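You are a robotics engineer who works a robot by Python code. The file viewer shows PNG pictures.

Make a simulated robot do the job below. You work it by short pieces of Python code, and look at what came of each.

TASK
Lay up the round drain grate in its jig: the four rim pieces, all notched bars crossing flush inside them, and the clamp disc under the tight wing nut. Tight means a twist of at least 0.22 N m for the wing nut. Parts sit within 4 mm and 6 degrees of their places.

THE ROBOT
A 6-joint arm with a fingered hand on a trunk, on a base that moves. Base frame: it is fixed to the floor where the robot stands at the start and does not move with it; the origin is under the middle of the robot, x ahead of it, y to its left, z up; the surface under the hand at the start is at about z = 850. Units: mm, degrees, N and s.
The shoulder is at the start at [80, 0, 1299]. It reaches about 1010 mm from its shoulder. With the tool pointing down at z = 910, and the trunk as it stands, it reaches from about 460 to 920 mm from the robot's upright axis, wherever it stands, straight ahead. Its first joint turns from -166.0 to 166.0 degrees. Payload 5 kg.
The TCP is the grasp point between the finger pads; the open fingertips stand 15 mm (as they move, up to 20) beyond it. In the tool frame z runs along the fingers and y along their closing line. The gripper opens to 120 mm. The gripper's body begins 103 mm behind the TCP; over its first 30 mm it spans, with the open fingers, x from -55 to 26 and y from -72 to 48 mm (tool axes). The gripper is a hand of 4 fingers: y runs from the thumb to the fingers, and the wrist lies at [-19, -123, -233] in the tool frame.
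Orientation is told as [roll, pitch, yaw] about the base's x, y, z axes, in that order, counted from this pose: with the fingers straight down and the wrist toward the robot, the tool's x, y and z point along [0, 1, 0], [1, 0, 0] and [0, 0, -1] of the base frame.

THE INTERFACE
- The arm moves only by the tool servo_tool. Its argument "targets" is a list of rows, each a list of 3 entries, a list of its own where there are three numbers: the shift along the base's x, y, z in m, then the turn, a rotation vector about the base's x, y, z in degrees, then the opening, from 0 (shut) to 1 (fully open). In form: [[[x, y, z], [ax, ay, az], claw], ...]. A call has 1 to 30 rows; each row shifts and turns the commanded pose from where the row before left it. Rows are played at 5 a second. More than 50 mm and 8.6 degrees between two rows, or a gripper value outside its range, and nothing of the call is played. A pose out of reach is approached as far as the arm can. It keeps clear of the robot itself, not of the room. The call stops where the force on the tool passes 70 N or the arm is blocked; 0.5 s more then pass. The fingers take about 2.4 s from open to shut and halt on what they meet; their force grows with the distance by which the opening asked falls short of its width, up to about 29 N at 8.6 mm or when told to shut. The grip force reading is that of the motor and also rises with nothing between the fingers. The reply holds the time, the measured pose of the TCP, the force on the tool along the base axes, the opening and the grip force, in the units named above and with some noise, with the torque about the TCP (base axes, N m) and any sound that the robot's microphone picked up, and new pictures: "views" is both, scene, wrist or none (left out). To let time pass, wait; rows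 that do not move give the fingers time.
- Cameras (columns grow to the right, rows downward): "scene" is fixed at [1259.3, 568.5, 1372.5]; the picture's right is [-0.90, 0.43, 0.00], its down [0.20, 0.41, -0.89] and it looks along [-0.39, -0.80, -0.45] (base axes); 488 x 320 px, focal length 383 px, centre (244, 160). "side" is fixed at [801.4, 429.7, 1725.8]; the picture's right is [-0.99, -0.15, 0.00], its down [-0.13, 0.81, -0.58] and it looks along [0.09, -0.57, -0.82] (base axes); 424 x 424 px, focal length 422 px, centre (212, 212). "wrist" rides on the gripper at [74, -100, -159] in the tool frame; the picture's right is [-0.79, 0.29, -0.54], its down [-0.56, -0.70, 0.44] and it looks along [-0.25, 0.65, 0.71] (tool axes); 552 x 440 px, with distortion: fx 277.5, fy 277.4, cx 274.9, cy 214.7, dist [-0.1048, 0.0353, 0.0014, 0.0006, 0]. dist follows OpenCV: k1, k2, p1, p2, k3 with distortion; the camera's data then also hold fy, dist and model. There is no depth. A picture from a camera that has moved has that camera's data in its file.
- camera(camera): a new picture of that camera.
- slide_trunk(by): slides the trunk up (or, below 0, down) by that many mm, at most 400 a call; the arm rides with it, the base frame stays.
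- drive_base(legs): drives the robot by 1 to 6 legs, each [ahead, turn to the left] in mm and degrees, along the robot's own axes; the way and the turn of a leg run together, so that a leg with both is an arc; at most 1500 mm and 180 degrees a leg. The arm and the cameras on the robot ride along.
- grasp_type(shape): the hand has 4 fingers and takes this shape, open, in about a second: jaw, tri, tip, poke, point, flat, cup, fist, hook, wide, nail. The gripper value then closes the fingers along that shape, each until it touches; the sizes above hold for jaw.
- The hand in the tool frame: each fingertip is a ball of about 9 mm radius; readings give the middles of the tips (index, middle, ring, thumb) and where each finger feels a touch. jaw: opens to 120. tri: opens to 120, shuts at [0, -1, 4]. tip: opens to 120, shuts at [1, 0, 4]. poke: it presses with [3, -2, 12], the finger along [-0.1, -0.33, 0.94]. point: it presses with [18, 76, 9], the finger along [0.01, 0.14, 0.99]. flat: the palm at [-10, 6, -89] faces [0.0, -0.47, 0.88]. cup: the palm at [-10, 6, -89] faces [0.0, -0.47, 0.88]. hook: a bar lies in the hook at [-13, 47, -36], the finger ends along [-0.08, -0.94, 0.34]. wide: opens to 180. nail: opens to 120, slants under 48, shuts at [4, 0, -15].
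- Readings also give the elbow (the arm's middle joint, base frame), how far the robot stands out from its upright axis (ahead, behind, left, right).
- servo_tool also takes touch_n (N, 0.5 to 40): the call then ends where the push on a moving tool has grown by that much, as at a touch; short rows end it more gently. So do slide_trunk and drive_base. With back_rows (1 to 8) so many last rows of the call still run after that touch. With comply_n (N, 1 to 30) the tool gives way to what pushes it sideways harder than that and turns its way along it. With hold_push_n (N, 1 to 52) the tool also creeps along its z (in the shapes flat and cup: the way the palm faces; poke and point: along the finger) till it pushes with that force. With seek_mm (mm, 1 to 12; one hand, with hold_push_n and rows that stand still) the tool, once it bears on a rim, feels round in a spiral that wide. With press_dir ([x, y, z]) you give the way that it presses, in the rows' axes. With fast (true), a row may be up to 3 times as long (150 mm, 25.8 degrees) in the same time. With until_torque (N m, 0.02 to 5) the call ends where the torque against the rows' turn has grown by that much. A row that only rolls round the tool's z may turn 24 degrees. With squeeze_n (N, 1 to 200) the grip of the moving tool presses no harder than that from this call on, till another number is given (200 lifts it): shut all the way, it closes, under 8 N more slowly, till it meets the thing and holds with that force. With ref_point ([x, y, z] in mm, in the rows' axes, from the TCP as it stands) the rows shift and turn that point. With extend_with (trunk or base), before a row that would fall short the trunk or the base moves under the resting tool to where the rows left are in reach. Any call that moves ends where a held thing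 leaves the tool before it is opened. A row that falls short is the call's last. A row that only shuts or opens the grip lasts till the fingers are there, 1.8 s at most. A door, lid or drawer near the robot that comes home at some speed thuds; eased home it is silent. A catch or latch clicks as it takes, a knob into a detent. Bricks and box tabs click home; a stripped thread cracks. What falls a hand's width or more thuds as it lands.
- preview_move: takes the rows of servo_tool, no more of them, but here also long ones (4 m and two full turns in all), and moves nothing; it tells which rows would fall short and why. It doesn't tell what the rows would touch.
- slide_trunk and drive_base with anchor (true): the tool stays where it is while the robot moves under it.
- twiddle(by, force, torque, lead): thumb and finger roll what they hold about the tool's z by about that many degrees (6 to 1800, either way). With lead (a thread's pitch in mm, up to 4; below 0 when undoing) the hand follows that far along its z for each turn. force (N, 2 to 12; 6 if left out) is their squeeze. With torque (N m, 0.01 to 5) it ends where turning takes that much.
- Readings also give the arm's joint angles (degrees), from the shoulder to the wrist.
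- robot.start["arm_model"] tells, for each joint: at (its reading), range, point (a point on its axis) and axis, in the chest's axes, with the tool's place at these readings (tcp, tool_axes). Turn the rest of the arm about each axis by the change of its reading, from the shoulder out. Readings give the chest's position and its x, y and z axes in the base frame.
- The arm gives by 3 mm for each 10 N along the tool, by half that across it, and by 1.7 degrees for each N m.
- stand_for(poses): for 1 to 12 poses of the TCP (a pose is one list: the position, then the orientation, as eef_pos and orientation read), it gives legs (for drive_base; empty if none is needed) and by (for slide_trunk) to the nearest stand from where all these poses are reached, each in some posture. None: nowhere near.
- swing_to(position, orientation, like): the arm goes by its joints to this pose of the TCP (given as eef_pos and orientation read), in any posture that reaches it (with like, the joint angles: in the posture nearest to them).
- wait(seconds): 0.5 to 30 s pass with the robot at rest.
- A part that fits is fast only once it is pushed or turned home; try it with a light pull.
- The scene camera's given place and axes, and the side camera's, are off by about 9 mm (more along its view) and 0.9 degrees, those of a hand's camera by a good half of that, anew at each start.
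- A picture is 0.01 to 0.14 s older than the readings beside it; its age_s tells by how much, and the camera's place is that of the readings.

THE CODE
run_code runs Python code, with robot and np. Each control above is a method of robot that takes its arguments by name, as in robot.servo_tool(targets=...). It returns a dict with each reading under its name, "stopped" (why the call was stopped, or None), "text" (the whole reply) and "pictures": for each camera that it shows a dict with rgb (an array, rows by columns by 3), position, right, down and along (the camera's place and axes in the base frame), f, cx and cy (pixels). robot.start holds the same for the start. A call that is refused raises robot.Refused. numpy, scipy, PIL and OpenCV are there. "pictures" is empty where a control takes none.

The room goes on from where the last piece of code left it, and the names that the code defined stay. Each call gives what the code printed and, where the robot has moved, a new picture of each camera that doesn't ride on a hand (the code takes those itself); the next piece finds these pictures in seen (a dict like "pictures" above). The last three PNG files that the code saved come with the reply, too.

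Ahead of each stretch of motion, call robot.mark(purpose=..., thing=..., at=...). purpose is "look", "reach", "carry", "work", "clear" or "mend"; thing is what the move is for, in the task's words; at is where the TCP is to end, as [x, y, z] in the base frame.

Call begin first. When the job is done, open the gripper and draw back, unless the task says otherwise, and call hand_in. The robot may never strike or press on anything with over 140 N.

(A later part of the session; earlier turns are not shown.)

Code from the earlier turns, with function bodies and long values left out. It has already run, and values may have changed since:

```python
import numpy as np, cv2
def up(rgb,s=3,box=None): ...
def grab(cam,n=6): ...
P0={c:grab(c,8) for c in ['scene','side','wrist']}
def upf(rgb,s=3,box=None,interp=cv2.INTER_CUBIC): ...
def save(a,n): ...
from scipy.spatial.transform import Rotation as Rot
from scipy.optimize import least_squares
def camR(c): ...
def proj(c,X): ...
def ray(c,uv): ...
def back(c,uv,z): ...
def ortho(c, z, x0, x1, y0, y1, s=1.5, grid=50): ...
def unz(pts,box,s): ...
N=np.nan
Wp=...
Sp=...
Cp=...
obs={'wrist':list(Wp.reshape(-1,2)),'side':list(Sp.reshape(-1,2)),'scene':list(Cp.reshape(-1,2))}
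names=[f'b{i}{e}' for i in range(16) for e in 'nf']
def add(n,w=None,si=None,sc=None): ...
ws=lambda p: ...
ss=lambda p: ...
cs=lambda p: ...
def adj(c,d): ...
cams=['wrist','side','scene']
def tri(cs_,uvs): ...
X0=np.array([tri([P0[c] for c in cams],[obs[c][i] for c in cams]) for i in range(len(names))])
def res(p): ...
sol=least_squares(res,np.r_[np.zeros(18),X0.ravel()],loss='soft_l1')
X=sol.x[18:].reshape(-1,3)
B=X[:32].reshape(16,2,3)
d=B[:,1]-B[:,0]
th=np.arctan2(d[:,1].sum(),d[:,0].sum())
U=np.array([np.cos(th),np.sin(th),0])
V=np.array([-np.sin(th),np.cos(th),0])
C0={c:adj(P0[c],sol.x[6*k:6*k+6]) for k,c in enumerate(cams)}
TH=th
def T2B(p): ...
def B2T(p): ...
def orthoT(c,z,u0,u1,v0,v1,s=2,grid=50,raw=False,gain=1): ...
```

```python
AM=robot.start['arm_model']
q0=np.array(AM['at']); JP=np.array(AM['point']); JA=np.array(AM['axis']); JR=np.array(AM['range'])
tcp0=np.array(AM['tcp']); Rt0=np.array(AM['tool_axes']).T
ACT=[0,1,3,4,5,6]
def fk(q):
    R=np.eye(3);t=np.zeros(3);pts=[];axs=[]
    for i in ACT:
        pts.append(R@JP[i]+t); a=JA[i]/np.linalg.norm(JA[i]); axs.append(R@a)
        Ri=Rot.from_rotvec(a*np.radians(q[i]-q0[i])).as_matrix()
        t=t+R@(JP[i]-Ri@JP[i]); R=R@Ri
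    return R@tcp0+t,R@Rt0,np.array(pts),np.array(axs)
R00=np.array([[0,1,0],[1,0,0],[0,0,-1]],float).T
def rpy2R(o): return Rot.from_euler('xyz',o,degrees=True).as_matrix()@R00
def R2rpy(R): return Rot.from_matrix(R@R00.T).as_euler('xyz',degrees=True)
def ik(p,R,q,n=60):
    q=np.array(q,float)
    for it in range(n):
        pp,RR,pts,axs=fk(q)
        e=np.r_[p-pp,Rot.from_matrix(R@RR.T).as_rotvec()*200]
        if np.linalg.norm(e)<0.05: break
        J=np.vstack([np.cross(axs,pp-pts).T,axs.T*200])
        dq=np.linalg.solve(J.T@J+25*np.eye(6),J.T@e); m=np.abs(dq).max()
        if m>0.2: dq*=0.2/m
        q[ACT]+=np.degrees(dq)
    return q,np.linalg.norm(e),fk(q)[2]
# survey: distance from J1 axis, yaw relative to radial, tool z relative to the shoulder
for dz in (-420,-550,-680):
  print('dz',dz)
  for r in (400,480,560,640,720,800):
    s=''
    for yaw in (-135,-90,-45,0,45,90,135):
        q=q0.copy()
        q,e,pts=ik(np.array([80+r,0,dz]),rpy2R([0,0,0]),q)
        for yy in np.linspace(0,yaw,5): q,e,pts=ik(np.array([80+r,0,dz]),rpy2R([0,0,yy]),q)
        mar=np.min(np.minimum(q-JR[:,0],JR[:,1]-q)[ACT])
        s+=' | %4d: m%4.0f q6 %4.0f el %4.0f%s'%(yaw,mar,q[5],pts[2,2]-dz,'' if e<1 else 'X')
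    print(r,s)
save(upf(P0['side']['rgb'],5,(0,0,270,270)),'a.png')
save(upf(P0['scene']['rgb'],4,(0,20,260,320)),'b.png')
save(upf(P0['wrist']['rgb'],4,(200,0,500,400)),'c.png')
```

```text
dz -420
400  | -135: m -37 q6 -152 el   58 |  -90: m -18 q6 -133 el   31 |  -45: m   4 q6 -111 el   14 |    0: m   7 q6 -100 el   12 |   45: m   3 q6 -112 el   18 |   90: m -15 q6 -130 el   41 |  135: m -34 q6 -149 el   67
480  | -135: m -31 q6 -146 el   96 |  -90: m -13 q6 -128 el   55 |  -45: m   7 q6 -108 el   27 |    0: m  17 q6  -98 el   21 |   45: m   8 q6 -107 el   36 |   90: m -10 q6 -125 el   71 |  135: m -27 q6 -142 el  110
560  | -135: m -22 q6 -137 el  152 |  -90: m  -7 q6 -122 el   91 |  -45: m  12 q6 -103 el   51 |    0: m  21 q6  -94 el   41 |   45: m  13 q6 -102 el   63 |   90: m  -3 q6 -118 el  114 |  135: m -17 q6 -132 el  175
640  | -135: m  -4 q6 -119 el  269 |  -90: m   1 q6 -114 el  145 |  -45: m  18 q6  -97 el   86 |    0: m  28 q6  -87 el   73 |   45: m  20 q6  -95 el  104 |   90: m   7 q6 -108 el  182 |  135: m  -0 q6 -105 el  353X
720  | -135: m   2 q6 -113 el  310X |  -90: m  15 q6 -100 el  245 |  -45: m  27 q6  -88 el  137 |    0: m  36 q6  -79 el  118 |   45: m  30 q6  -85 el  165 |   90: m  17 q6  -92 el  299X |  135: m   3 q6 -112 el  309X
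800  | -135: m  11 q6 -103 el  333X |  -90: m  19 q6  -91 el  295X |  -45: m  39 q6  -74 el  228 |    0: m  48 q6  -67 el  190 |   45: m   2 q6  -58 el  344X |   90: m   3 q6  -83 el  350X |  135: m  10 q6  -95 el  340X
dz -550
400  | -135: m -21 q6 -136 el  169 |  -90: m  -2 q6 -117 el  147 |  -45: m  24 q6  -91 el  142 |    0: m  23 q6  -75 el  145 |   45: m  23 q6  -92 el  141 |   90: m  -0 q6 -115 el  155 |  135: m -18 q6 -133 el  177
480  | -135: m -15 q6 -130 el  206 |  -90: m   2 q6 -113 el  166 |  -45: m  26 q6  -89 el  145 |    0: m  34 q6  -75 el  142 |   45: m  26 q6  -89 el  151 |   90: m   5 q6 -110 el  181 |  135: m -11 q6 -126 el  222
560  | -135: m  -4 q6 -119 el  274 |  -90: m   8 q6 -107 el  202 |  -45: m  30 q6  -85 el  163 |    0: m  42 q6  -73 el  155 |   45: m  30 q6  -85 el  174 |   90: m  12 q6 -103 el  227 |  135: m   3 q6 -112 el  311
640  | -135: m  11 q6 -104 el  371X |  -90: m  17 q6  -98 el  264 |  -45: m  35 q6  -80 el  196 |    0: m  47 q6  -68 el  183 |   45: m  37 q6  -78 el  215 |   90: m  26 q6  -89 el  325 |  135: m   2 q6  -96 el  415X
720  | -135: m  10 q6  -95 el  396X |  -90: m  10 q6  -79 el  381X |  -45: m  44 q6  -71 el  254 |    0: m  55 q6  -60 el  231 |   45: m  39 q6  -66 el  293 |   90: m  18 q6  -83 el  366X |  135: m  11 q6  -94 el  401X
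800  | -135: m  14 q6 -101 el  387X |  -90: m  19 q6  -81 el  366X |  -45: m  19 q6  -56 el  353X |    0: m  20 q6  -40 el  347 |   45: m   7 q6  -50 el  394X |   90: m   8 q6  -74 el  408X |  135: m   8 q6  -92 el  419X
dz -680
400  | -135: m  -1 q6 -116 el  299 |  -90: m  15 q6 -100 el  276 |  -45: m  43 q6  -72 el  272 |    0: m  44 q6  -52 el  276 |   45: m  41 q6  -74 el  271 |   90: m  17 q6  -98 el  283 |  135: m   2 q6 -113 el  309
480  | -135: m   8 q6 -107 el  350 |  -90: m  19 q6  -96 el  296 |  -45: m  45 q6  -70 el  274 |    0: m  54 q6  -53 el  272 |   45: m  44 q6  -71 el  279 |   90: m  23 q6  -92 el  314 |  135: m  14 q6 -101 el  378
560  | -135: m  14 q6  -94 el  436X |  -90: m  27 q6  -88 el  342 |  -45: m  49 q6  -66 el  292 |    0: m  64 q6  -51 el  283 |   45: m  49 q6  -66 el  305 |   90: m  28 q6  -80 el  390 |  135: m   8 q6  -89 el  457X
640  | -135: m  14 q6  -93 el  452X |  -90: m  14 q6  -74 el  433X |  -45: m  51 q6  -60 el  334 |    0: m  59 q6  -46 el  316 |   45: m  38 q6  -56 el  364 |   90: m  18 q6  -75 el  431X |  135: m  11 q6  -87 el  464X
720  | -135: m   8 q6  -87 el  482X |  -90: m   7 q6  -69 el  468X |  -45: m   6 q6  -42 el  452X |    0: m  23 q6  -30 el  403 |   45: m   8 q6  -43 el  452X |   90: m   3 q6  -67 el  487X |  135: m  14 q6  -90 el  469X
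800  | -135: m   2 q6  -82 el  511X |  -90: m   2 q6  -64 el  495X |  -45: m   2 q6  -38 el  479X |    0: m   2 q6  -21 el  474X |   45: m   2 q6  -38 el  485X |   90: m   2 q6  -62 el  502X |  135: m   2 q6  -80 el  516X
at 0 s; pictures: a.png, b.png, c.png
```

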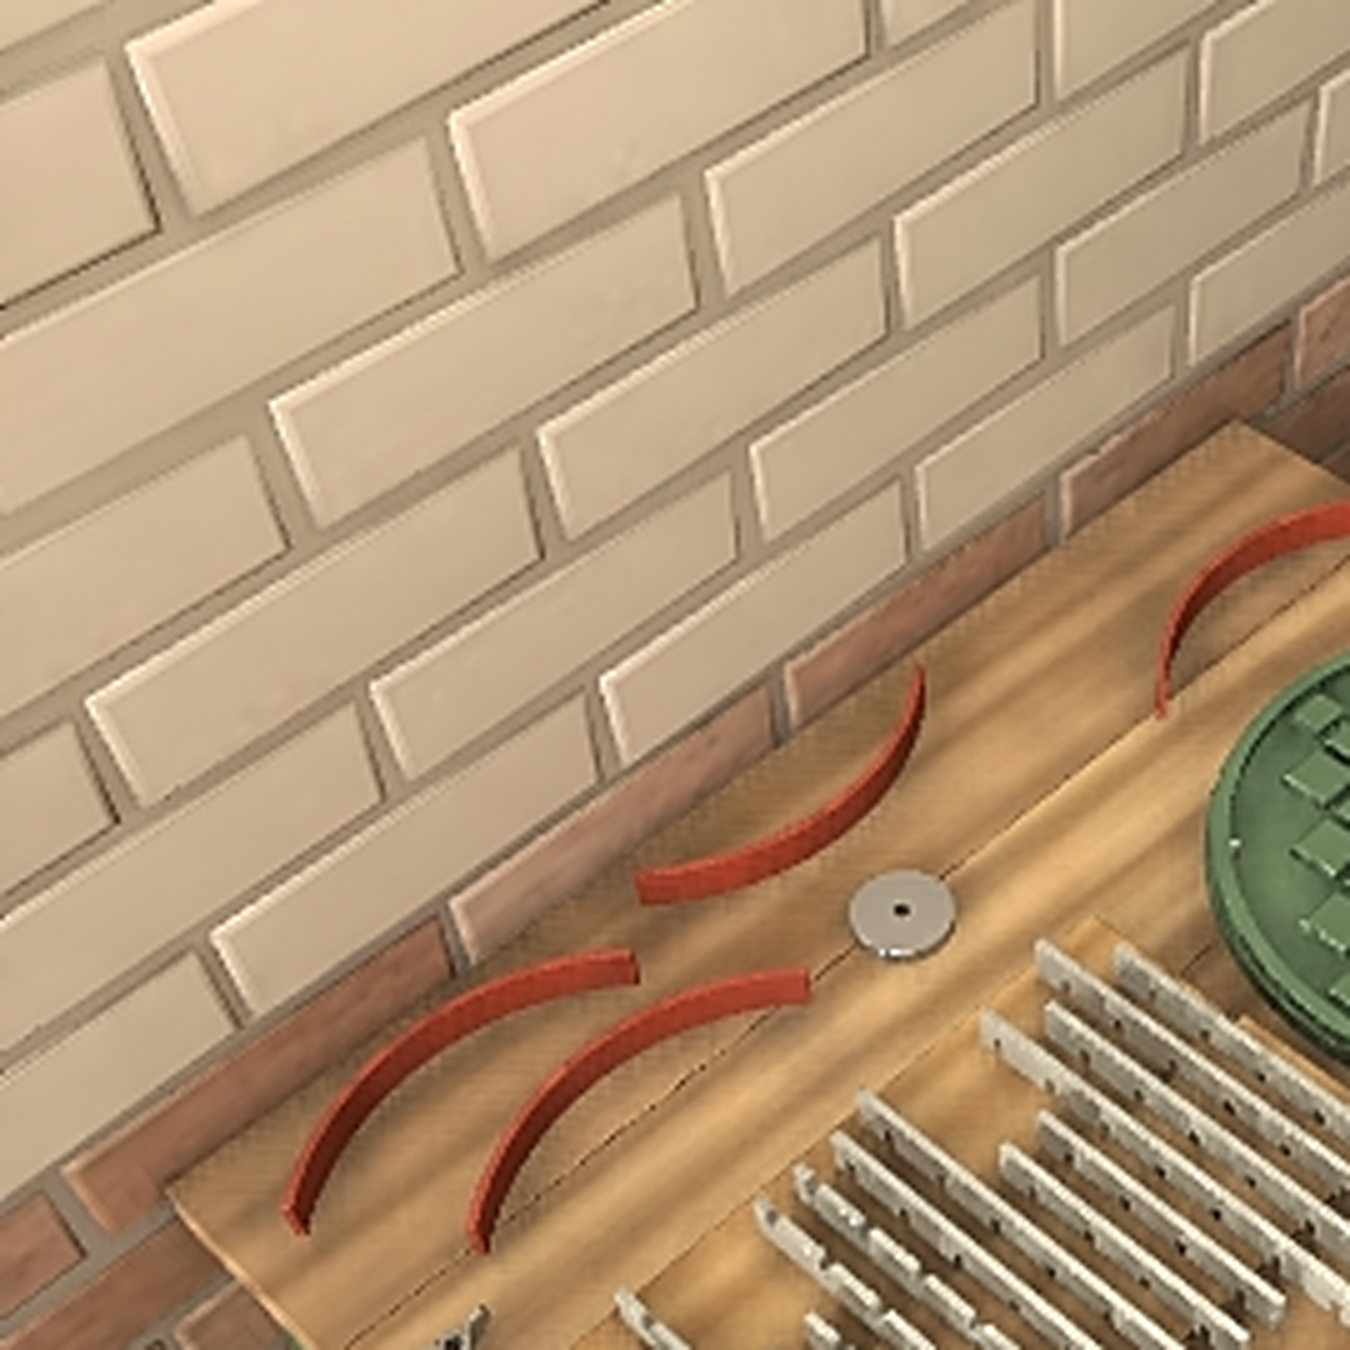

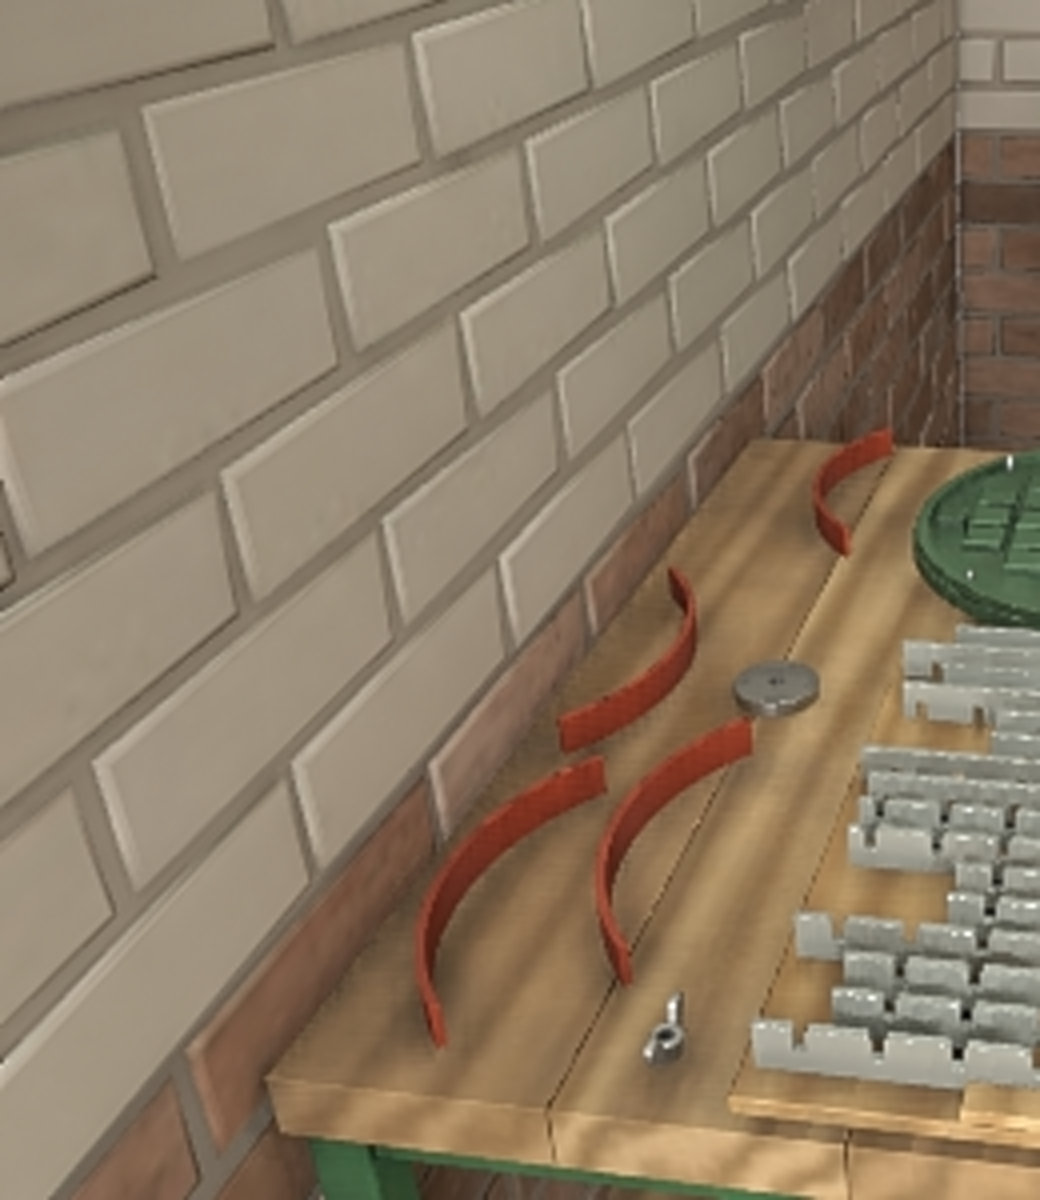

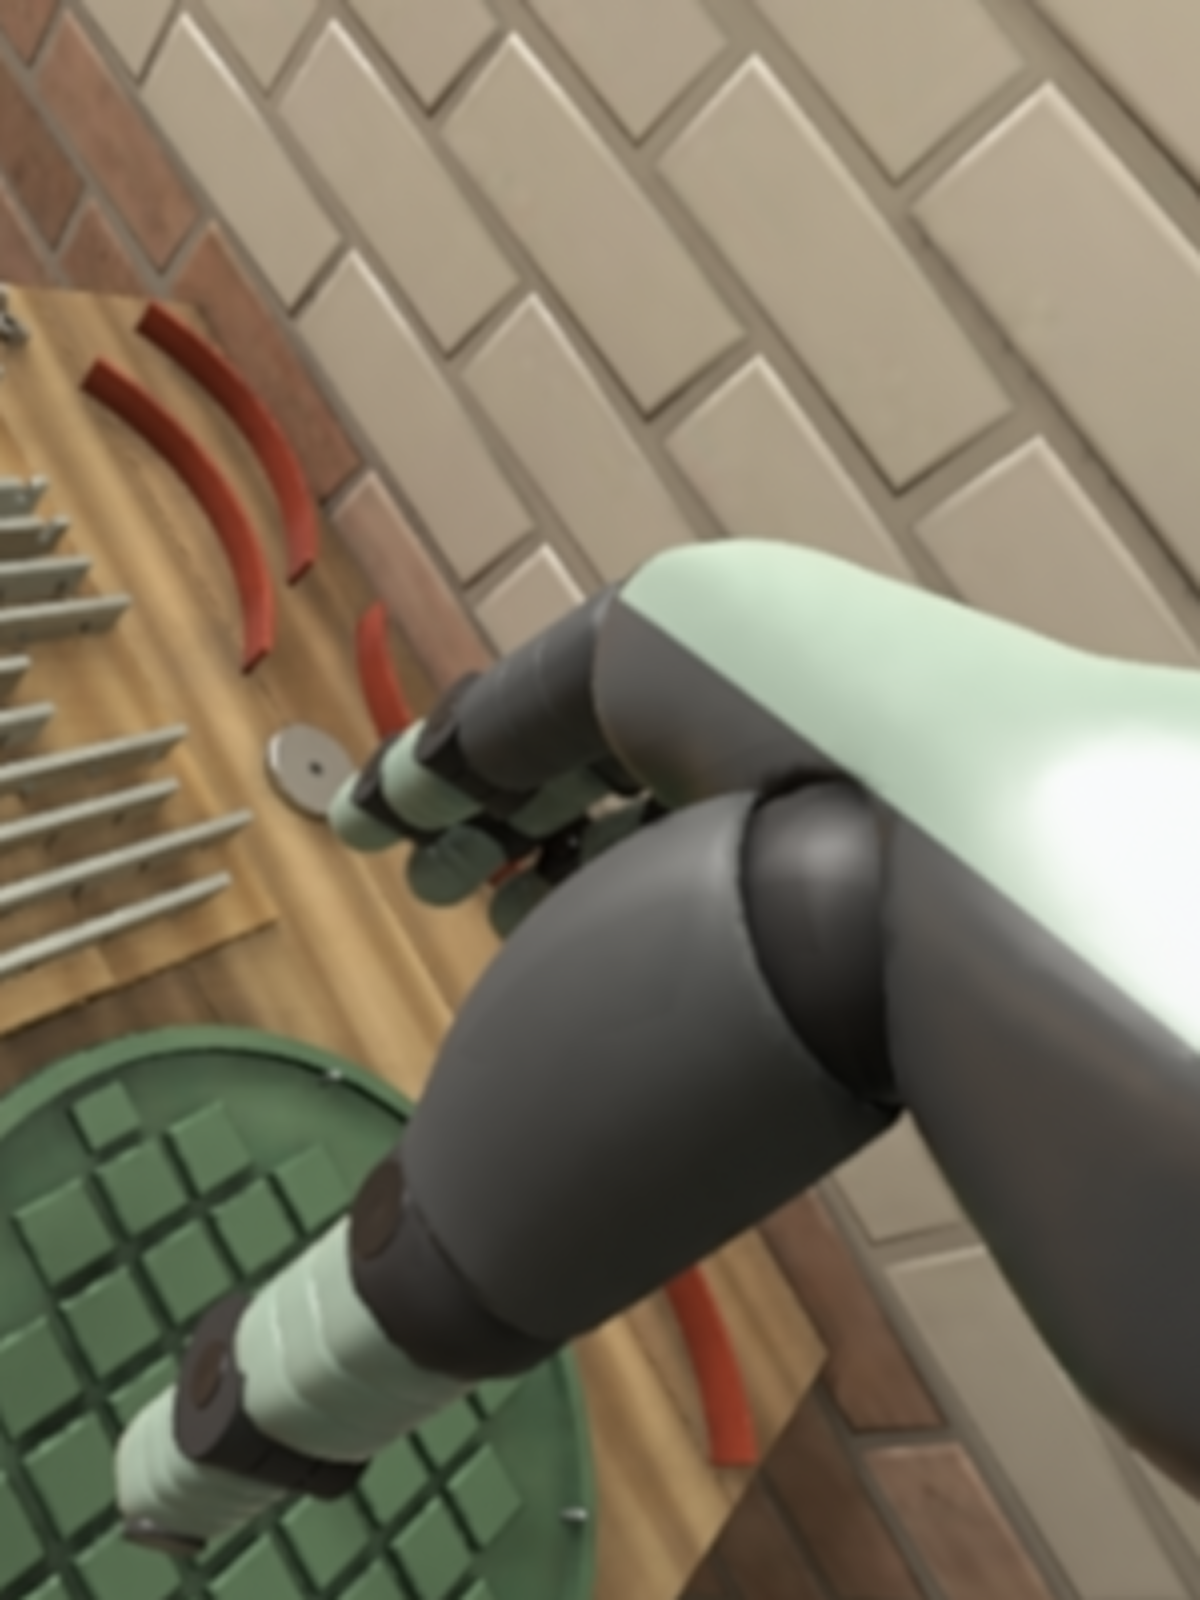

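```python
w4=lambda p:unz(p,(200,0),4); s5=lambda p:unz(p,(0,0),5); c4=lambda p:unz(p,(0,20),4)
add('wall1',w4((355,250)),s5((213,934)),c4((292,762)))
add('wall2',w4((546,543)),s5((601,682)),c4((499,560)))
add('wall3',w4((533,292)),s5((370,688)),c4((383,517)))
add('wall4',w4((334,18)),None,c4((93,762)))
add('wall5',w4((514,32)),s5((86,700)),c4((221,473)))
add('wall6',w4((760,355)),s5((539,430)),c4((460,314)))
add('wall7',w4((754,55)),s5((270,402)),c4((329,226)))
add('wall8',w4((1048,83)),s5((449,115)),c4((413,36)))
add('wall9',w4((1040,436)),s5((705,172)),c4((526,143)))
add('A_L',w4((155,303)),s5((288,1215)),c4((435,1015)))
add('A_R',w4((308,566)),s5((633,953)),c4((602,760)))
add('B_L',w4((101,360)),s5((473,1238)),c4((626,950)))
add('B_R',w4((262,655)),s5((808,972)),c4((750,718)))
add('C_L',w4((380,606)),s5((636,878)),c4((560,722)))
add('C_R',None,s5((921,664)),c4((672,567)))
add('D_L',None,s5((1160,700)),c4((848,532)))
add('D_R',w4((753,1462)),unz((898,104),(20,70),3.5),c4((890,430)))
X0=np.array([tri([P0[c] for c in cams],[obs[c][i] for c in cams]) for i in range(len(names))])
sol=least_squares(res,np.r_[np.zeros(18),X0.ravel()],loss='soft_l1')
print(sol.x[:18].reshape(3,6).round(2), np.sqrt(np.mean(sol.fun**2)))
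X=sol.x[18:].reshape(-1,3)
C0={c:adj(P0[c],sol.x[6*k:6*k+6]) for k,c in enumerate(cams)}
for i,(n,x) in list(enumerate(zip(names,X)))[30:]: print(n,B2T(x).round(1),[np.round(np.linalg.norm(proj(C0[c],x)[0]-obs[c][i]),1) for c in cams])
save(upf(P0['side']['rgb'],16,(70,250,110,290)),'a.png')
save(upf(P0['scene']['rgb'],16,(150,255,190,300)),'b.png')
```

```text
[[ -1.97  -0.04   2.22  -0.45  -0.1    0.06]
 [  4.91  -2.07 -11.23  -0.45  -0.68   0.15]
 [  1.88   2.25  -0.79  -0.68  -0.16   0.  ]] 0.6257335635818767
b15n [639.7 303.4 884.6] [np.float64(0.1), np.float64(0.3), np.float64(0.3)]
b15f [872.8 303.2 884.7] [np.float64(0.4), np.float64(0.3), np.float64(0.3)]
pinNL [663.4 204.4 877. ] [np.float64(0.2), np.float64(0.4), np.float64(0.3)]
pinFL [879.  204.  877.2] [np.float64(0.0), np.float64(0.1), np.float64(0.0)]
pinFR [877.8 -11.  878.9] [np.float64(0.1), np.float64(nan), np.float64(0.1)]
pinNR [663.4 -10.5 876.5] [np.float64(nan), np.float64(0.2), np.float64(0.2)]
stud [771.3  96.8 919.6] [np.float64(nan), np.float64(0.2), np.float64(0.2)]
boardNR [603.3 282.1 855.2] [np.float64(0.0), np.float64(0.1), np.float64(nan)]
boardFR [909.8 282.2 858.4] [np.float64(0.1), np.float64(0.2), np.float64(nan)]
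boardNL [603.3 699.9 859.5] [np.float64(nan), np.float64(0.1), np.float64(0.1)]
boardFL [910.  699.7 859.4] [np.float64(nan), np.float64(0.2), np.float64(0.2)]
stripNR [707.2 282.2 866.1] [np.float64(0.0), np.float64(0.0), np.float64(nan)]
disc [984.9 348.3 860.9] [np.float64(0.4), np.float64(0.3), np.float64(0.2)]
tabFR [1127.7  -91.   849.6] [np.float64(0.4), np.float64(0.8), np.float64(0.4)]
tabNR [583.1 -88.1 848. ] [np.float64(nan), np.float64(0.3), np.float64(0.4)]
tabFL [1128.6  708.1  848.8] [np.float64(nan), np.float64(0.4), np.float64(0.3)]
blkL_a [760.6 243.1 868.9] [np.float64(0.1), np.float64(0.1), np.float64(nan)]
blkL_b [781.5 244.4 873.6] [np.float64(0.1), np.float64(0.2), np.float64(nan)]
wall1 [1135.2  630.3  970.7] [np.float64(0.1), np.float64(0.1), np.float64(0.1)]
wall2 [1134.3  403.9  967.8] [np.float64(0.3), np.float64(0.3), np.float64(0.5)]
wall3 [1134.1  518.  1046. ] [np.float64(0.1), np.float64(0.2), np.float64(0.3)]
wall4 [1135.3  742.7 1044.9] [np.float64(0.1), np.float64(nan), np.float64(0.0)]
wall5 [1134.9  631.1 1118.8] [np.float64(0.0), np.float64(0.2), np.float64(0.2)]
wall6 [1134.5  402.3 1119.7] [np.float64(0.2), np.float64(0.3), np.float64(0.3)]
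wall7 [1134.6  514.8 1196.3] [np.float64(0.3), np.float64(0.3), np.float64(0.2)]
wall8 [1133.5  406.7 1269. ] [np.float64(0.1), np.float64(0.5), np.float64(0.4)]
wall9 [1133.8  290.  1193.2] [np.float64(0.1), np.float64(0.1), np.float64(0.6)]
A_L [1057.3  679.7  871.2] [np.float64(1.7), np.float64(0.1), np.float64(0.5)]
A_R [1056.8  468.2  872.2] [np.float64(0.3), np.float64(0.7), np.float64(0.1)]
B_L [984.1 626.4 872.2] [np.float64(1.8), np.float64(0.9), np.float64(0.2)]
B_R [982.  415.  873.3] [np.float64(0.8), np.float64(0.4), np.float64(0.3)]
C_L [1096.3  433.4  872.8] [np.float64(0.1), np.float64(0.0), np.float64(0.1)]
C_R [1098.1  220.3  874.1] [np.float64(nan), np.float64(0.3), np.float64(0.3)]
D_L [980.2 150.1 875.7] [np.float64(nan), np.float64(0.4), np.float64(0.4)]
D_R [992.9 -67.3 876.2] [np.float64(0.1), np.float64(0.2), np.float64(0.4)]
at 0 s; pictures: a.png, b.png
```

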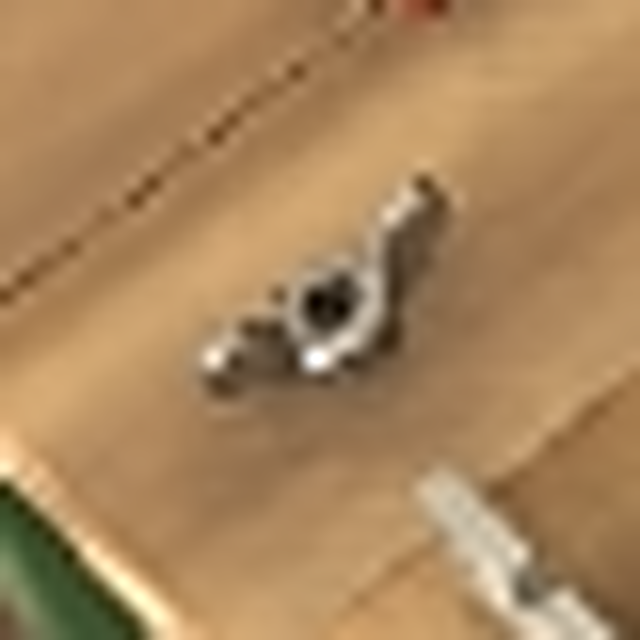

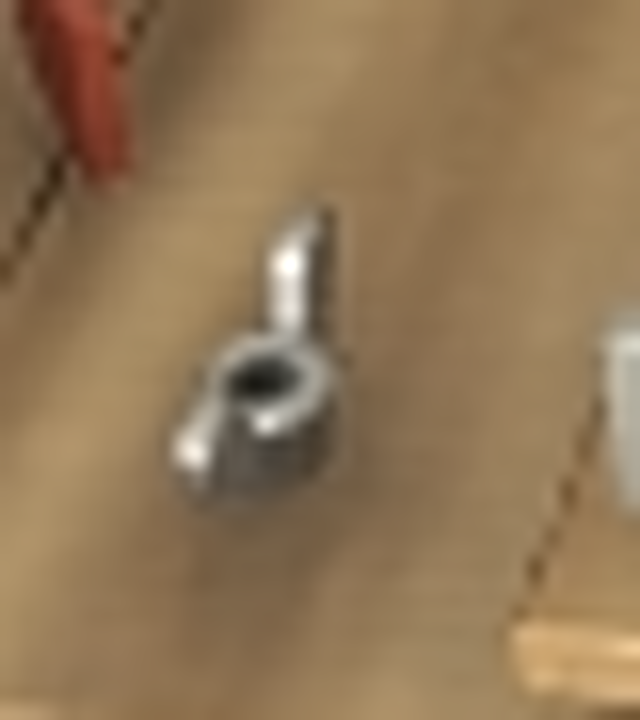

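```python
save(upf(P0['scene']['rgb'],5,(340,150,488,320)),'a.png')
save(upf(P0['side']['rgb'],5,(230,230,424,424)),'b.png')
THD=np.degrees(TH)
def RT(yaw,tilt=0,roll=0):
    # tool orientation: yaw in the bench frame; tilt>0 leans the fingers toward tool +y
    R=rpy2R([0,0,yaw+THD])
    return R@Rot.from_euler('x',-tilt,degrees=True).as_matrix()@Rot.from_euler('y',roll,degrees=True).as_matrix()
print(RT(0,20)[:,2], U)
def ik_an(pT,R,shT,zs,hdT=0):
    # shoulder axis at shT (bench frame), shoulder height zs
    sh=T2B([shT[0],shT[1],zs]); Rb=Rot.from_euler('z',hdT+THD,degrees=True).as_matrix()
    p=Rb.T@(T2B(pT)-sh)+np.array([80,0,0]); Rl=Rb.T@R
    az=np.degrees(np.arctan2(p[1],p[0]-80)); yaw=R2rpy(Rl)[2]
    q=np.array([-az,20,0,70,0,-75,0.])
    rel=yaw-az
    for f in (0,0.5,1):
        Rf=Rot.from_euler('z',-(1-f)*rel,degrees=True).as_matrix()@Rl
        q,e,pts=ik(p,Rf,q,25)
    return q,e,pts[2,2]+zs
JC=np.array([771.5,97.])
keys={'A':([1100,574,868],RT(0,20)),'B':([1027,521,868],RT(0)),'C':([1054,327,868],RT(0)),'D':([1029,44,868],RT(0)),
 'far':([924,97,885],RT(0)),'near':([619,97,885],RT(0)),'left':([771,249,885],RT(90)),'right':([771,-55,885],RT(-90,20)),
 'b0':([757,679,880],RT(90)),'b15':([757,304,880],RT(90)),'jL':([771,223,885],RT(90)),'jR':([771,-29,885],RT(90)),'jRup':([771,-29,960],RT(90)),'b15up':([757,304,960],RT(90)),
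 'nut':([950,670,865],RT(0)),'nearup':([619,97,960],RT(0))}
for shT in ((290,200),(290,260),(290,320)):
  for zs in (1400,1450):
    print(shT,zs,' '.join('%s:%d/%d/%d%s'%((k,)+(lambda q,e,el:(q[3],q[5],el,'X' if e>1 else ''))(*ik_an(p,R,shT,zs))) for k,(p,R) in keys.items()))
```

```text
[ 0.28303455 -0.19201359 -0.93969262] [ 0.82753767 -0.56141019  0.        ]
(290, 200) 1400 A:11/-24/1214X B:24/-47/1200 C:47/-54/1132 D:51/-57/1121 far:87/-73/1039 near:133/-84/999 left:91/-111/1030 right:92/-92/1011 b0:66/-78/1085 b15:94/-108/1022 jL:90/-113/1032 jR:64/-119/1093 jRup:73/-128/1103 b15up:102/-117/1034 nut:7/-45/1249X nearup:142/-98/992
(290, 200) 1450 A:6/-15/1256X B:12/-37/1260X C:33/-43/1198 D:39/-47/1181 far:80/-65/1085 near:126/-75/1052 left:84/-105/1076 right:84/-87/1060 b0:58/-71/1135 b15:88/-102/1068 jL:83/-107/1078 jR:56/-112/1143 jRup:67/-122/1145 b15up:98/-112/1076 nut:13/-42/1260X nearup:136/-88/1047
(290, 260) 1400 A:11/-23/1211X B:42/-54/1146 C:50/-55/1123 D:42/-54/1146 far:83/-73/1047 near:129/-88/993 left:88/-115/1035 right:90/-86/1015 b0:75/-84/1062 b15:93/-112/1024 jL:87/-116/1039 jR:51/-116/1129 jRup:62/-126/1134 b15up:101/-121/1037 nut:39/-58/1154 nearup:138/-102/991
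(290, 260) 1450 A:7/-15/1250X B:24/-42/1223 C:38/-45/1184 D:24/-42/1222 far:76/-65/1094 near:122/-80/1045 left:82/-108/1081 right:82/-81/1064 b0:68/-77/1110 b15:86/-106/1071 jL:80/-110/1085 jR:40/-108/1187 jRup:55/-120/1179 b15up:96/-115/1078 nut:11/-41/1258 nearup:132/-92/1042
(290, 320) 1400 A:22/-25/1176 B:51/-57/1121 C:51/-55/1122 D:25/-47/1197 far:77/-72/1060 near:123/-91/991 left:84/-117/1044 right:86/-80/1021 b0:83/-89/1046 b15:90/-115/1030 jL:82/-118/1050 jR:28/-108/1197 jRup:45/-121/1182 b15up:98/-124/1042 nut:54/-63/1110 nearup:131/-104/993
(290, 320) 1450 A:7/-15/1246X B:39/-47/1180 C:39/-45/1182 D:16/-39/1251X far:70/-64/1107 near:116/-84/1041 left:77/-111/1091 right:78/-75/1071 b0:76/-82/1092 b15:84/-109/1076 jL:75/-112/1096 jR:22/-101/1243X jRup:36/-113/1236 b15up:94/-119/1083 nut:43/-54/1167 nearup:126/-96/1041
at 0 s; pictures: a.png, b.png
```

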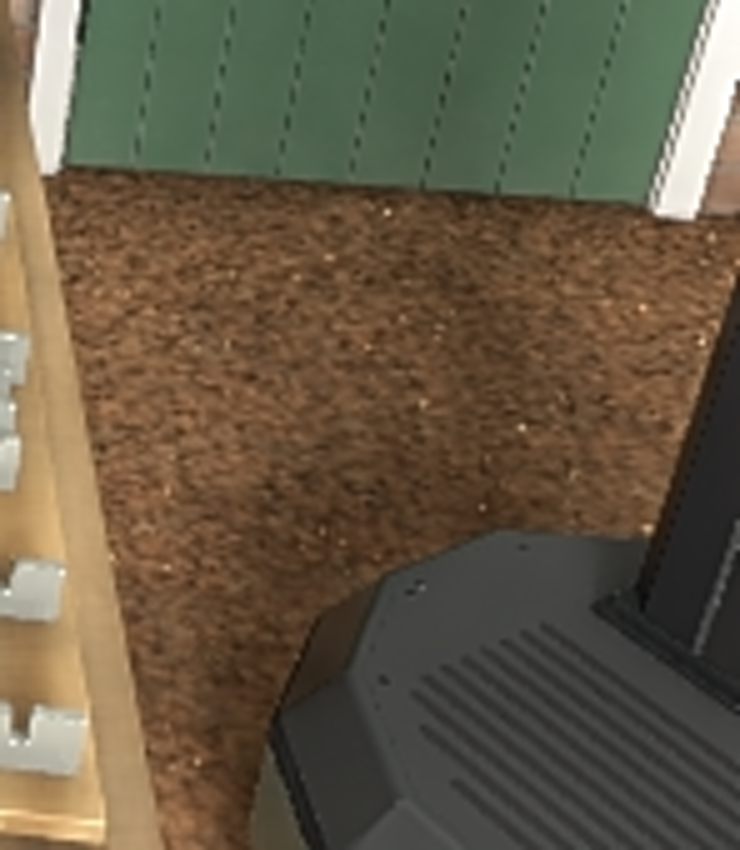

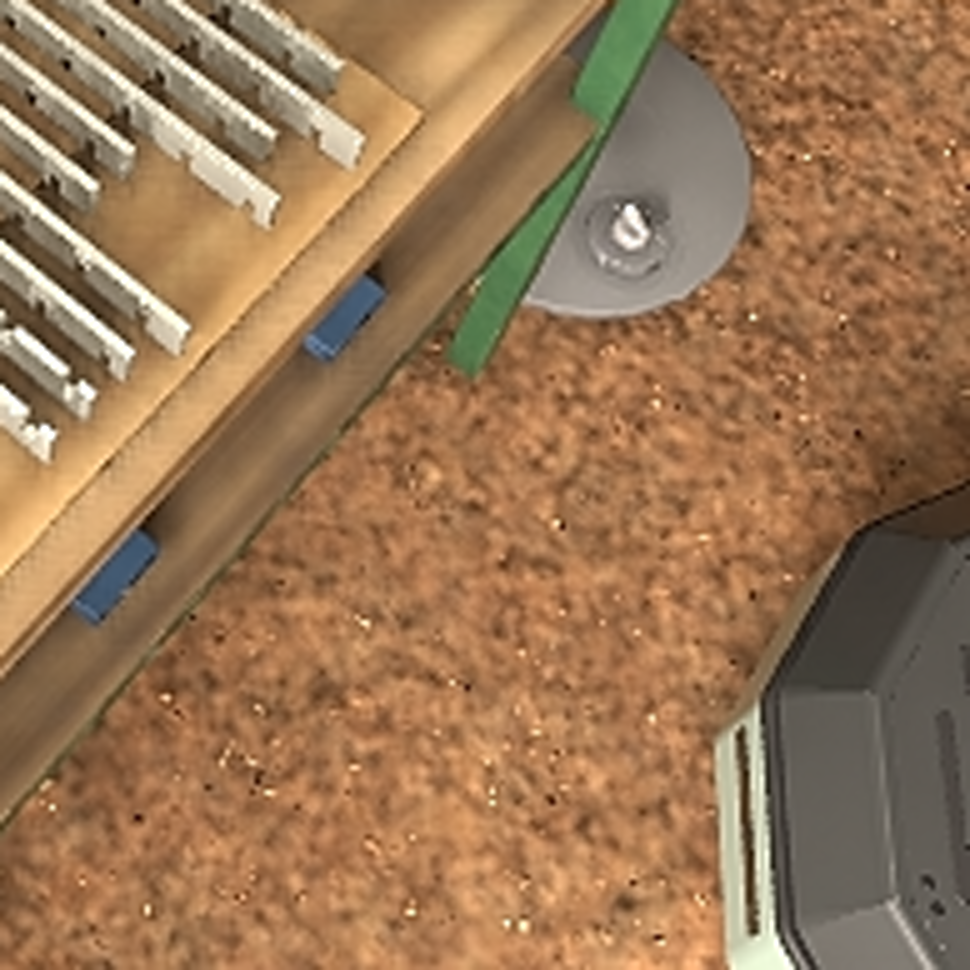

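```python
print('base front',[back(C0['side'],unz((715,740),(230,230),5),z).round() for z in (50,150,250)])
print('leg foot',B2T(back(C0['side'],unz((474,378),(230,230),5),0)).round(), 'handle',B2T(back(C0['side'],unz((332,360),(230,230),5),770)).round())
print('shelf',[B2T(back(C0['side'],unz((598,122),(230,230),5),z)).round() for z in (200,400,500)])
k1={'A':([1100,574,868],RT(0,20)),'Aup':([1090,574,930],RT(0,20)),'B':([1027,521,868],RT(0)),'C':([1054,327,868],RT(0)),'D':([1029,44,868],RT(0)),
 'far':([924,97,885],RT(0)),'near':([619,97,885],RT(0)),'nearup':([619,97,940],RT(0)),'left':([771,249,885],RT(90,20)),'leftup':([771,249,940],RT(90,20)),'right':([771,-55,885],RT(-90,0)),'nut':([950,670,865],RT(0)),}
k2={'b0':([757,679,880],RT(90,0,-15)),'b15':([757,304,880],RT(90,0,-15)),'jL':([771,223,885],RT(90,0,-15)),'jR':([771,-29,885],RT(90,0,-15)),'jRup':([771,-29,950],RT(90,0,-15)),'b15up':([757,304,950],RT(90,0,-15)),
 'jN':([645,97,885],RT(0,0,-15)),'jNup':([645,97,950],RT(0,0,-15)),'jF':([897,97,885],RT(0,0,-15))}
for shT in ((330,200),(330,260),(330,320)):
  for zs in (1420,1480):
    for kk in (k1,k2):
        print(shT,zs,' '.join('%s:%d/%d/%d%s'%((k,)+(lambda q,e,el:(q[3],q[5],el,'X' if e>1 else ''))(*ik_an(p,R,shT,zs))) for k,(p,R) in kk.items()))
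```

```text
base front [array([[292., -87.,  50.]]), array([[323., -56., 150.]]), array([[354., -25., 250.]])]
leg foot [[594. -53.   0.]] handle [[574. 372. 770.]]
shelf [array([[ 627., -209.,  200.]]), array([[601., -75., 400.]]), array([[588.,  -8., 500.]])]
(330, 200) 1420 A:15/-28/1209X Aup:34/-39/1183 B:43/-55/1154 C:58/-58/1111 D:61/-60/1104 far:92/-73/1041 near:134/-80/1030 nearup:142/-91/1023 left:85/-110/1036 leftup:93/-114/1039 right:101/-97/1026 nut:27/-54/1199
(330, 200) 1420 b0:83/-70/1056 b15:109/-97/1015 jL:106/-104/1019 jR:82/-116/1060 jRup:90/-123/1068 b15up:118/-106/1019 jN:134/-70/1032 jNup:143/-84/1024 jF:99/-72/1028
(330, 200) 1480 A:5/19/1273X Aup:20/-30/1254X B:11/-35/1273 C:45/-46/1180 D:49/-49/1170 far:84/-64/1097 near:125/-70/1094 nearup:133/-79/1090 left:75/-105/1096 leftup:85/-110/1096 right:93/-89/1083 nut:14/-43/1269X
(330, 200) 1480 b0:74/-61/1114 b15:101/-89/1073 jL:98/-96/1077 jR:73/-108/1118 jRup:83/-116/1120 b15up:111/-98/1075 jN:125/-60/1095 jNup:135/-71/1092 jF:91/-62/1085
(330, 260) 1420 A:23/-29/1182 Aup:50/-42/1138 B:54/-58/1123 C:61/-58/1105 D:54/-58/1123 far:89/-73/1048 near:130/-86/1019 nearup:137/-96/1015 left:81/-115/1045 leftup:89/-119/1047 right:97/-92/1033 nut:50/-62/1133
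(330, 260) 1420 b0:92/-74/1040 b15:108/-102/1016 jL:103/-108/1023 jR:72/-115/1084 jRup:80/-123/1091 b15up:116/-111/1021 jN:131/-73/1024 jNup:140/-86/1017 jF:97/-71/1031
(330, 260) 1480 A:8/-18/1258X Aup:33/-32/1217 B:39/-47/1196 C:49/-47/1171 D:39/-47/1195 far:80/-64/1105 near:121/-77/1082 nearup:129/-85/1079 left:70/-109/1106 leftup:80/-114/1104 right:89/-84/1089 nut:32/-49/1213
(330, 260) 1480 b0:83/-65/1097 b15:100/-94/1074 jL:94/-101/1081 jR:62/-108/1144 jRup:73/-116/1144 b15up:110/-103/1076 jN:122/-62/1087 jNup:132/-74/1083 jF:89/-61/1089
(330, 320) 1420 A:42/-32/1131 Aup:59/-44/1112 B:61/-60/1104 C:62/-59/1103 D:44/-55/1152 far:83/-73/1059 near:124/-91/1012 nearup:131/-100/1011 left:74/-118/1057 leftup:83/-123/1060 right:91/-88/1042 nut:62/-65/1100
(330, 320) 1420 b0:98/-78/1029 b15:106/-107/1019 jL:98/-112/1030 jR:58/-113/1118 jRup:68/-121/1123 b15up:114/-115/1024 jN:127/-76/1016 jNup:135/-88/1012 jF:93/-70/1038
(330, 320) 1480 A:17/19/1228X Aup:46/-34/1179 B:49/-49/1170 C:49/-47/1169 D:16/-38/1259 far:74/-63/1116 near:115/-82/1073 nearup:123/-90/1072 left:63/-112/1120 leftup:74/-118/1117 right:83/-80/1099 nut:50/-55/1165
(330, 320) 1480 b0:90/-69/1086 b15:97/-99/1077 jL:90/-104/1087 jR:46/-104/1185 jRup:59/-114/1178 b15up:107/-108/1079 jN:118/-66/1078 jNup:128/-77/1075 jF:85/-60/1095
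at 0 s; pictures: none, as the robot has not moved
```

```python
def arcs(legs,x=0,y=0,h=0):
    out=[]
    for s,a in legs:
        for i in range(50):
            h+=a/100; x+=s/50*np.cos(np.radians(h)); y+=s/50*np.sin(np.radians(h)); h+=a/100; out.append((x,y,h))
    return np.array(out)
tgt=T2B([246,255,0]); hd=4+THD
s_=least_squares(lambda p:arcs([(p[0],p[1]),(p[0],hd-p[1])])[-1,:2]-tgt[:2],[180,30]).x
legs=[[round(s_[0],1),round(s_[1],1)],[round(s_[0],1),round(hd-s_[1],1)]]
path=arcs(legs); print(legs,tgt)
hand=np.array([[x+683*np.cos(np.radians(h))+207*np.sin(np.radians(h)),y+683*np.sin(np.radians(h))-207*np.cos(np.radians(h)),0] for x,y,h in path])
print(B2T(hand)[::10].round())
LOG=[]; PICS=[]
def rd(r,show=True):
    global CUR
    CUR=r; LOG.append({k:v for k,v in r.items() if k!='pictures'})
    if show:
        o=r['orientation']
        print('t %.1f'%r['clock'],'T',B2T(r['eef_pos']).round(1),'rpy',o,'F',r['contact_force'],'M',r['moment'],'gap',r['finger_gap'],'ff',r['finger_force'],'stop',r['stopped'])
    return r
def snap(n=10,tag=''):
    q=grab('wrist',n); q['tag']=tag; q['eef']=np.array(CUR['eef_pos'],float); q['rpy']=np.array(CUR['orientation'],float); q['tips']=np.array(CUR['fingertips'],float); q['q']=np.array(CUR['joint angles']); q['chest']=np.array(CUR['chest position']); q['chest_axes']=np.array(CUR['chest axes'])
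    PICS.append(q); return q
rd(robot.start); q=dict(P0['wrist']); q.update(tag='start',eef=np.array(CUR['eef_pos']),rpy=np.array(CUR['orientation']),tips=np.array(CUR['fingertips'])); PICS.append(q)
robot.mark(purpose='reach',thing='rim piece',at=T2B([1029,44,868]).round().tolist())
r=rd(robot.slide_trunk(by=121)); snap(10,'up')
r=rd(robot.drive_base(legs=legs)); print(r['text']); snap(10,'driven')
r=rd(robot.grasp_type(shape='tip')); print(r['text']); w=snap(10,'tip')
save(upf(w['rgb'],2),'a.png')
```

```text
[[np.float64(185.9), np.float64(38.5)], [np.float64(185.9), np.float64(-68.7)]] [346.73386562  72.91520027   0.        ]
[[682. 223.   0.]
 [675. 336.   0.]
 [653. 446.   0.]
 [617. 552.   0.]
 [566. 653.   0.]
 [525. 730.   0.]
 [667. 649.   0.]
 [786. 535.   0.]
 [874. 397.   0.]
 [927. 242.   0.]]
t 0.0 T [ 681.8  212.  1098.6] rpy [0.0, 0.0, 0.0] F [-0.6, 0.2, 0.4] M [-0.04, 0.0, -0.01] gap 119.5 ff 0.1 stop None
t 2.1 T [ 683.3  212.4 1219.6] rpy [0.0, 0.0, 0.0] F [-0.8, 0.1, 0.5] M [-0.06, 0.02, -0.01] gap 119.5 ff 0.1 stop None
t 11.6 T [ 922.7  260.3 1219.2] rpy [0.1, -0.1, -16.0] F [-0.2, -0.7, 0.4] M [0.01, -0.02, 0.03] gap 119.5 ff 0.0 stop stopped in leg 2: the robot was blocked (the scanner: something stands in the base's way); the commanded pose is now the measured one
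clock: 11.6
eef_pos: [909.7, -302.6, 1219.2]
orientation: [0.1, -0.1, -16.0]
contact_force: [-0.2, -0.7, 0.4]
moment: [0.01, -0.02, 0.03]
finger_gap: 119.5
finger_force: 0.0
shape: jaw
fingertips: [[7.8, 68.1, 4.3], [-14.3, 68.8, 5.4], [-35.6, 68.7, 0.0], [0.4, -69.2, 1.3]]
joint angles: [25.1, 48.2, 0.0, 102.0, 16.4, -115.1, -13.5]
elbow: [633.9, -151.5, 1176.3]
trunk travel left (down, up): [-698.0, 142.0]
robot x, y, heading: [308.5, 85.2, -16.1]
stands out: [776.0, 296.0, 338.0, 338.0]
chest position: [309.7, 86.0, 1418.8]
chest axes: [[0.9608, -0.2774, -0.0001], [0.2774, 0.9608, 0.0001], [0.0001, -0.0001, 1.0]]
stops so far: 1
stopped in leg 2: the robot was blocked (the scanner: something stands in the base's way); the commanded pose is now the measured one
t 12.5 T [ 922.6  260.2 1219.3] rpy [0.1, -0.1, -16.0] F [0.3, 0.4, -1.3] M [0.0, -0.03, -0.03] gap 112.9 ff 0.0 stop None
clock: 12.5
eef_pos: [909.6, -302.6, 1219.3]
orientation: [0.1, -0.1, -16.0]
contact_force: [0.3, 0.4, -1.3]
moment: [0.0, -0.03, -0.03]
finger_gap: 112.9
finger_force: 0.0
shape: tip
fingertips: [[0.3, 68.3, 3.0], [-12.0, -4.1, -49.6], [-32.9, -8.5, -63.1], [0.2, -69.4, 2.0]]
joint angles: [25.1, 48.2, 0.0, 102.1, 16.4, -115.1, -13.4]
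elbow: [633.9, -151.5, 1176.3]
trunk travel left (down, up): [-698.0, 142.0]
robot x, y, heading: [308.5, 85.2, -16.1]
stands out: [763.0, 296.0, 338.0, 338.0]
chest position: [309.6, 86.1, 1418.8]
chest axes: [[0.9607, -0.2775, 0.0], [0.2775, 0.9607, 0.0001], [0.0, -0.0001, 1.0]]
stops so far: 1
at 13 s; pictures: scene, side, a.png
```

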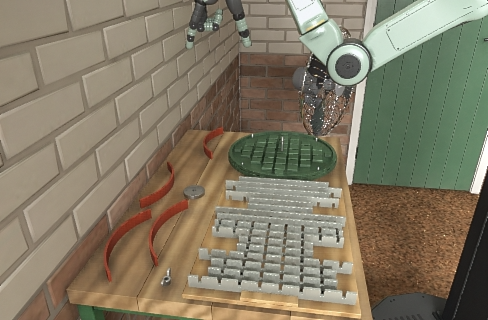

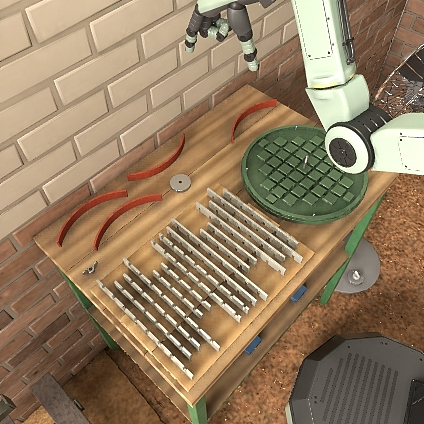

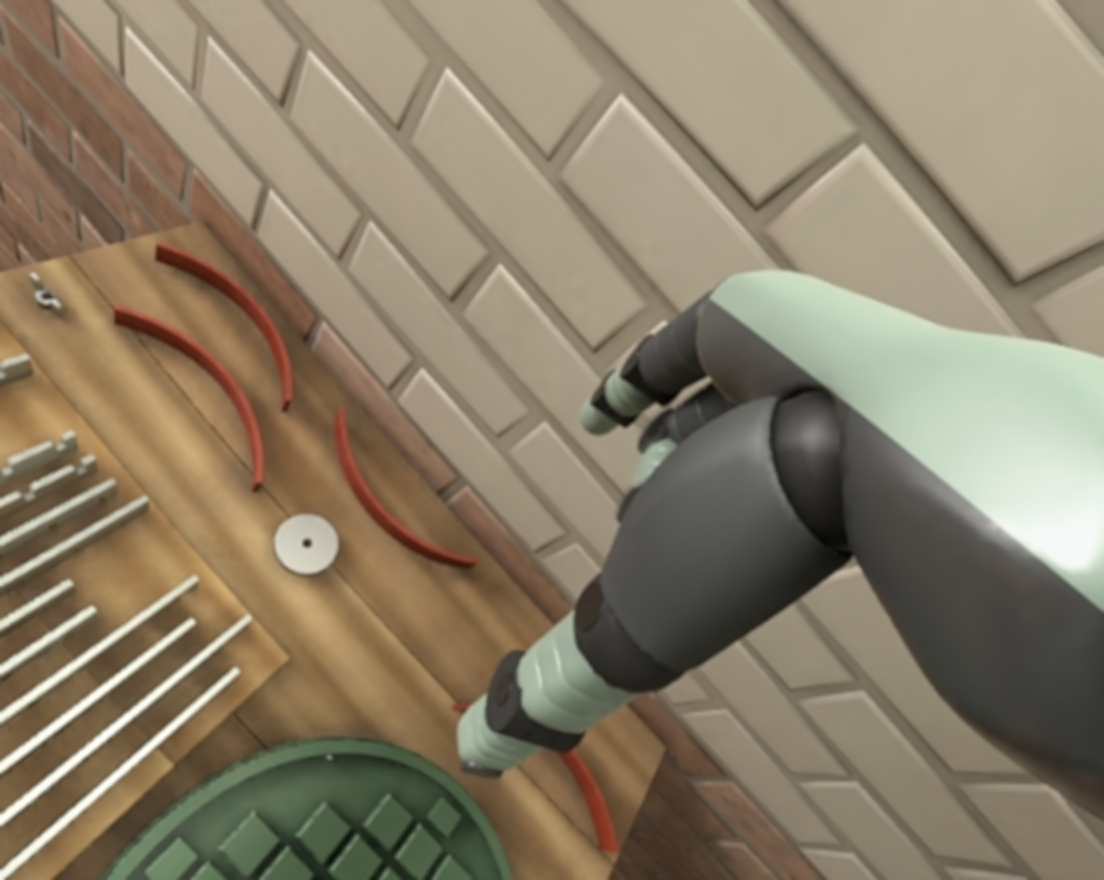

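```python
import os
print(os.cpu_count(), cv2.__version__)
MT=np.array([U,V,[0,0,1]])   # rows: bench axes in the base frame
def camT(c):
    # camera in bench coordinates
    q={k:c[k] for k in ('f','cx','cy','fy','dist','rgb') if k in c}
    q['position']=B2T(c['position']); R=camR(c)@MT.T; q['right'],q['down'],q['along']=R; return q
def rim_pts(pose,Ri=150.,t=5.,h=25.,half=44.,n=17):
    # pose: apex u, v, bottom z, yaw (direction of the bulge), [pitch about the tangent, roll about the normal]
    a=np.radians(np.linspace(-half,half,n)); Rm=Ri+t/2
    L=np.array([[[r*np.cos(x)-Rm,r*np.sin(x),z] for r,z in ((Ri,0),(Ri+t,0),(Ri+t,h),(Ri,h))] for x in a])
    e=[pose[5] if len(pose)>5 else 0,pose[4] if len(pose)>4 else 0,pose[3]]
    return (L-[0,0,h])@Rot.from_euler('xyz',e,degrees=True).as_matrix().T+np.array(pose[:3])+[0,0,h]
def sil(c,S,box,ss=4,sig=0.8):
    uv=proj(c,S.reshape(-1,3)).reshape(S.shape[0],-1,2)
    uv=((uv-box[:2]+0.5)*ss-0.5)
    m=np.zeros(((box[3]-box[1])*ss,(box[2]-box[0])*ss),np.uint8)
    for i in range(len(uv)-1):
        hull=cv2.convexHull(np.round(uv[i:i+2].reshape(-1,2)*16).astype(np.int32))
        cv2.fillConvexPoly(m,hull,255,cv2.LINE_8,4)
    m=cv2.resize(m.astype(np.float32)/255,None,fx=1/ss,fy=1/ss,interpolation=cv2.INTER_AREA)
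    return cv2.GaussianBlur(m,(0,0),sig)
def redness(rgb):
    a=np.asarray(rgb,np.float32)+4
    return np.clip(((a[...,0]-a[...,1])/a[...,0]-0.27)/(0.62-0.27),0,1)
def bbox(c,P,m=6):
    uv=proj(c,P.reshape(-1,3)); H,W=c['rgb'].shape[:2]
    return np.array([max(0,int(uv[:,0].min()-m)),max(0,int(uv[:,1].min()-m)),min(W,int(uv[:,0].max()+m)),min(H,int(uv[:,1].max()+m))])
def gn(f,x,steps,n=8,verbose=False):
    x=np.array(x,float); steps=np.array(steps,float)*np.ones(len(x))
    for it in range(n):
        r=f(x); J=np.stack([(f(x+np.eye(len(x))[i]*steps[i])-f(x-np.eye(len(x))[i]*steps[i]))/2 for i in range(len(x))],1)
        H=J.T@J; d=-np.linalg.solve(H+1e-4*np.diag(np.diag(H))+1e-9*np.eye(len(x)),J.T@r)
        c0=r@r
        for al in (1,0.5,0.25,0.1):
            r1=f(x+al*d*steps)
            if r1@r1<c0: x=x+al*d*steps; break
        else: break
        if verbose: print(it,r1@r1,x.round(2))
        if np.abs(al*d).max()<0.03: break
    return x
RIM={'A':[1100,574,849,0],'B':[1026,521,849,0],'C':[1054,327,849,180],'D':[1029,44,849,3]}
views=[camT(C0['side']),camT(C0['scene'])]
for k in RIM:
    bx=[bbox(c,rim_pts(RIM[k])) for c in views]
    def f(x):
        S=rim_pts([x[0],x[1],849,x[2]],t=x[3],h=x[4],half=x[5]); out=[]
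        for c,b in zip(views,bx):
            m=sil(c,S,b,sig=0.6); near=cv2.dilate((sil(c,rim_pts(RIM[k]),b)>0.1).astype(np.uint8),np.ones((7,7)))
            out.append(((m-redness(c['rgb'][b[1]:b[3],b[0]:b[2]]))*near).ravel())
        return np.concatenate(out)
    x=gn(f,[RIM[k][0],RIM[k][1],RIM[k][3],5,25,44],[0.5,0.5,0.3,0.5,0.5,0.3]); print(k,x.round(2)); RIM[k]=[x[0],x[1],849,x[2]]
```

```text
2 4.12.0
A [1.10101e+03 5.73350e+02 3.60000e-01 1.64000e+00 2.44800e+01 4.44400e+01]
B [ 1.02745e+03  5.20890e+02 -1.40000e-01  1.23000e+00  2.49500e+01
  4.44500e+01]
C [1056.71  327.49  179.68    1.32   24.5    43.61]
D [1.03281e+03 3.51400e+01 2.45000e+00 9.20000e-01 2.46500e+01 4.41300e+01]
at 13 s; pictures: none, as the robot has not moved
```

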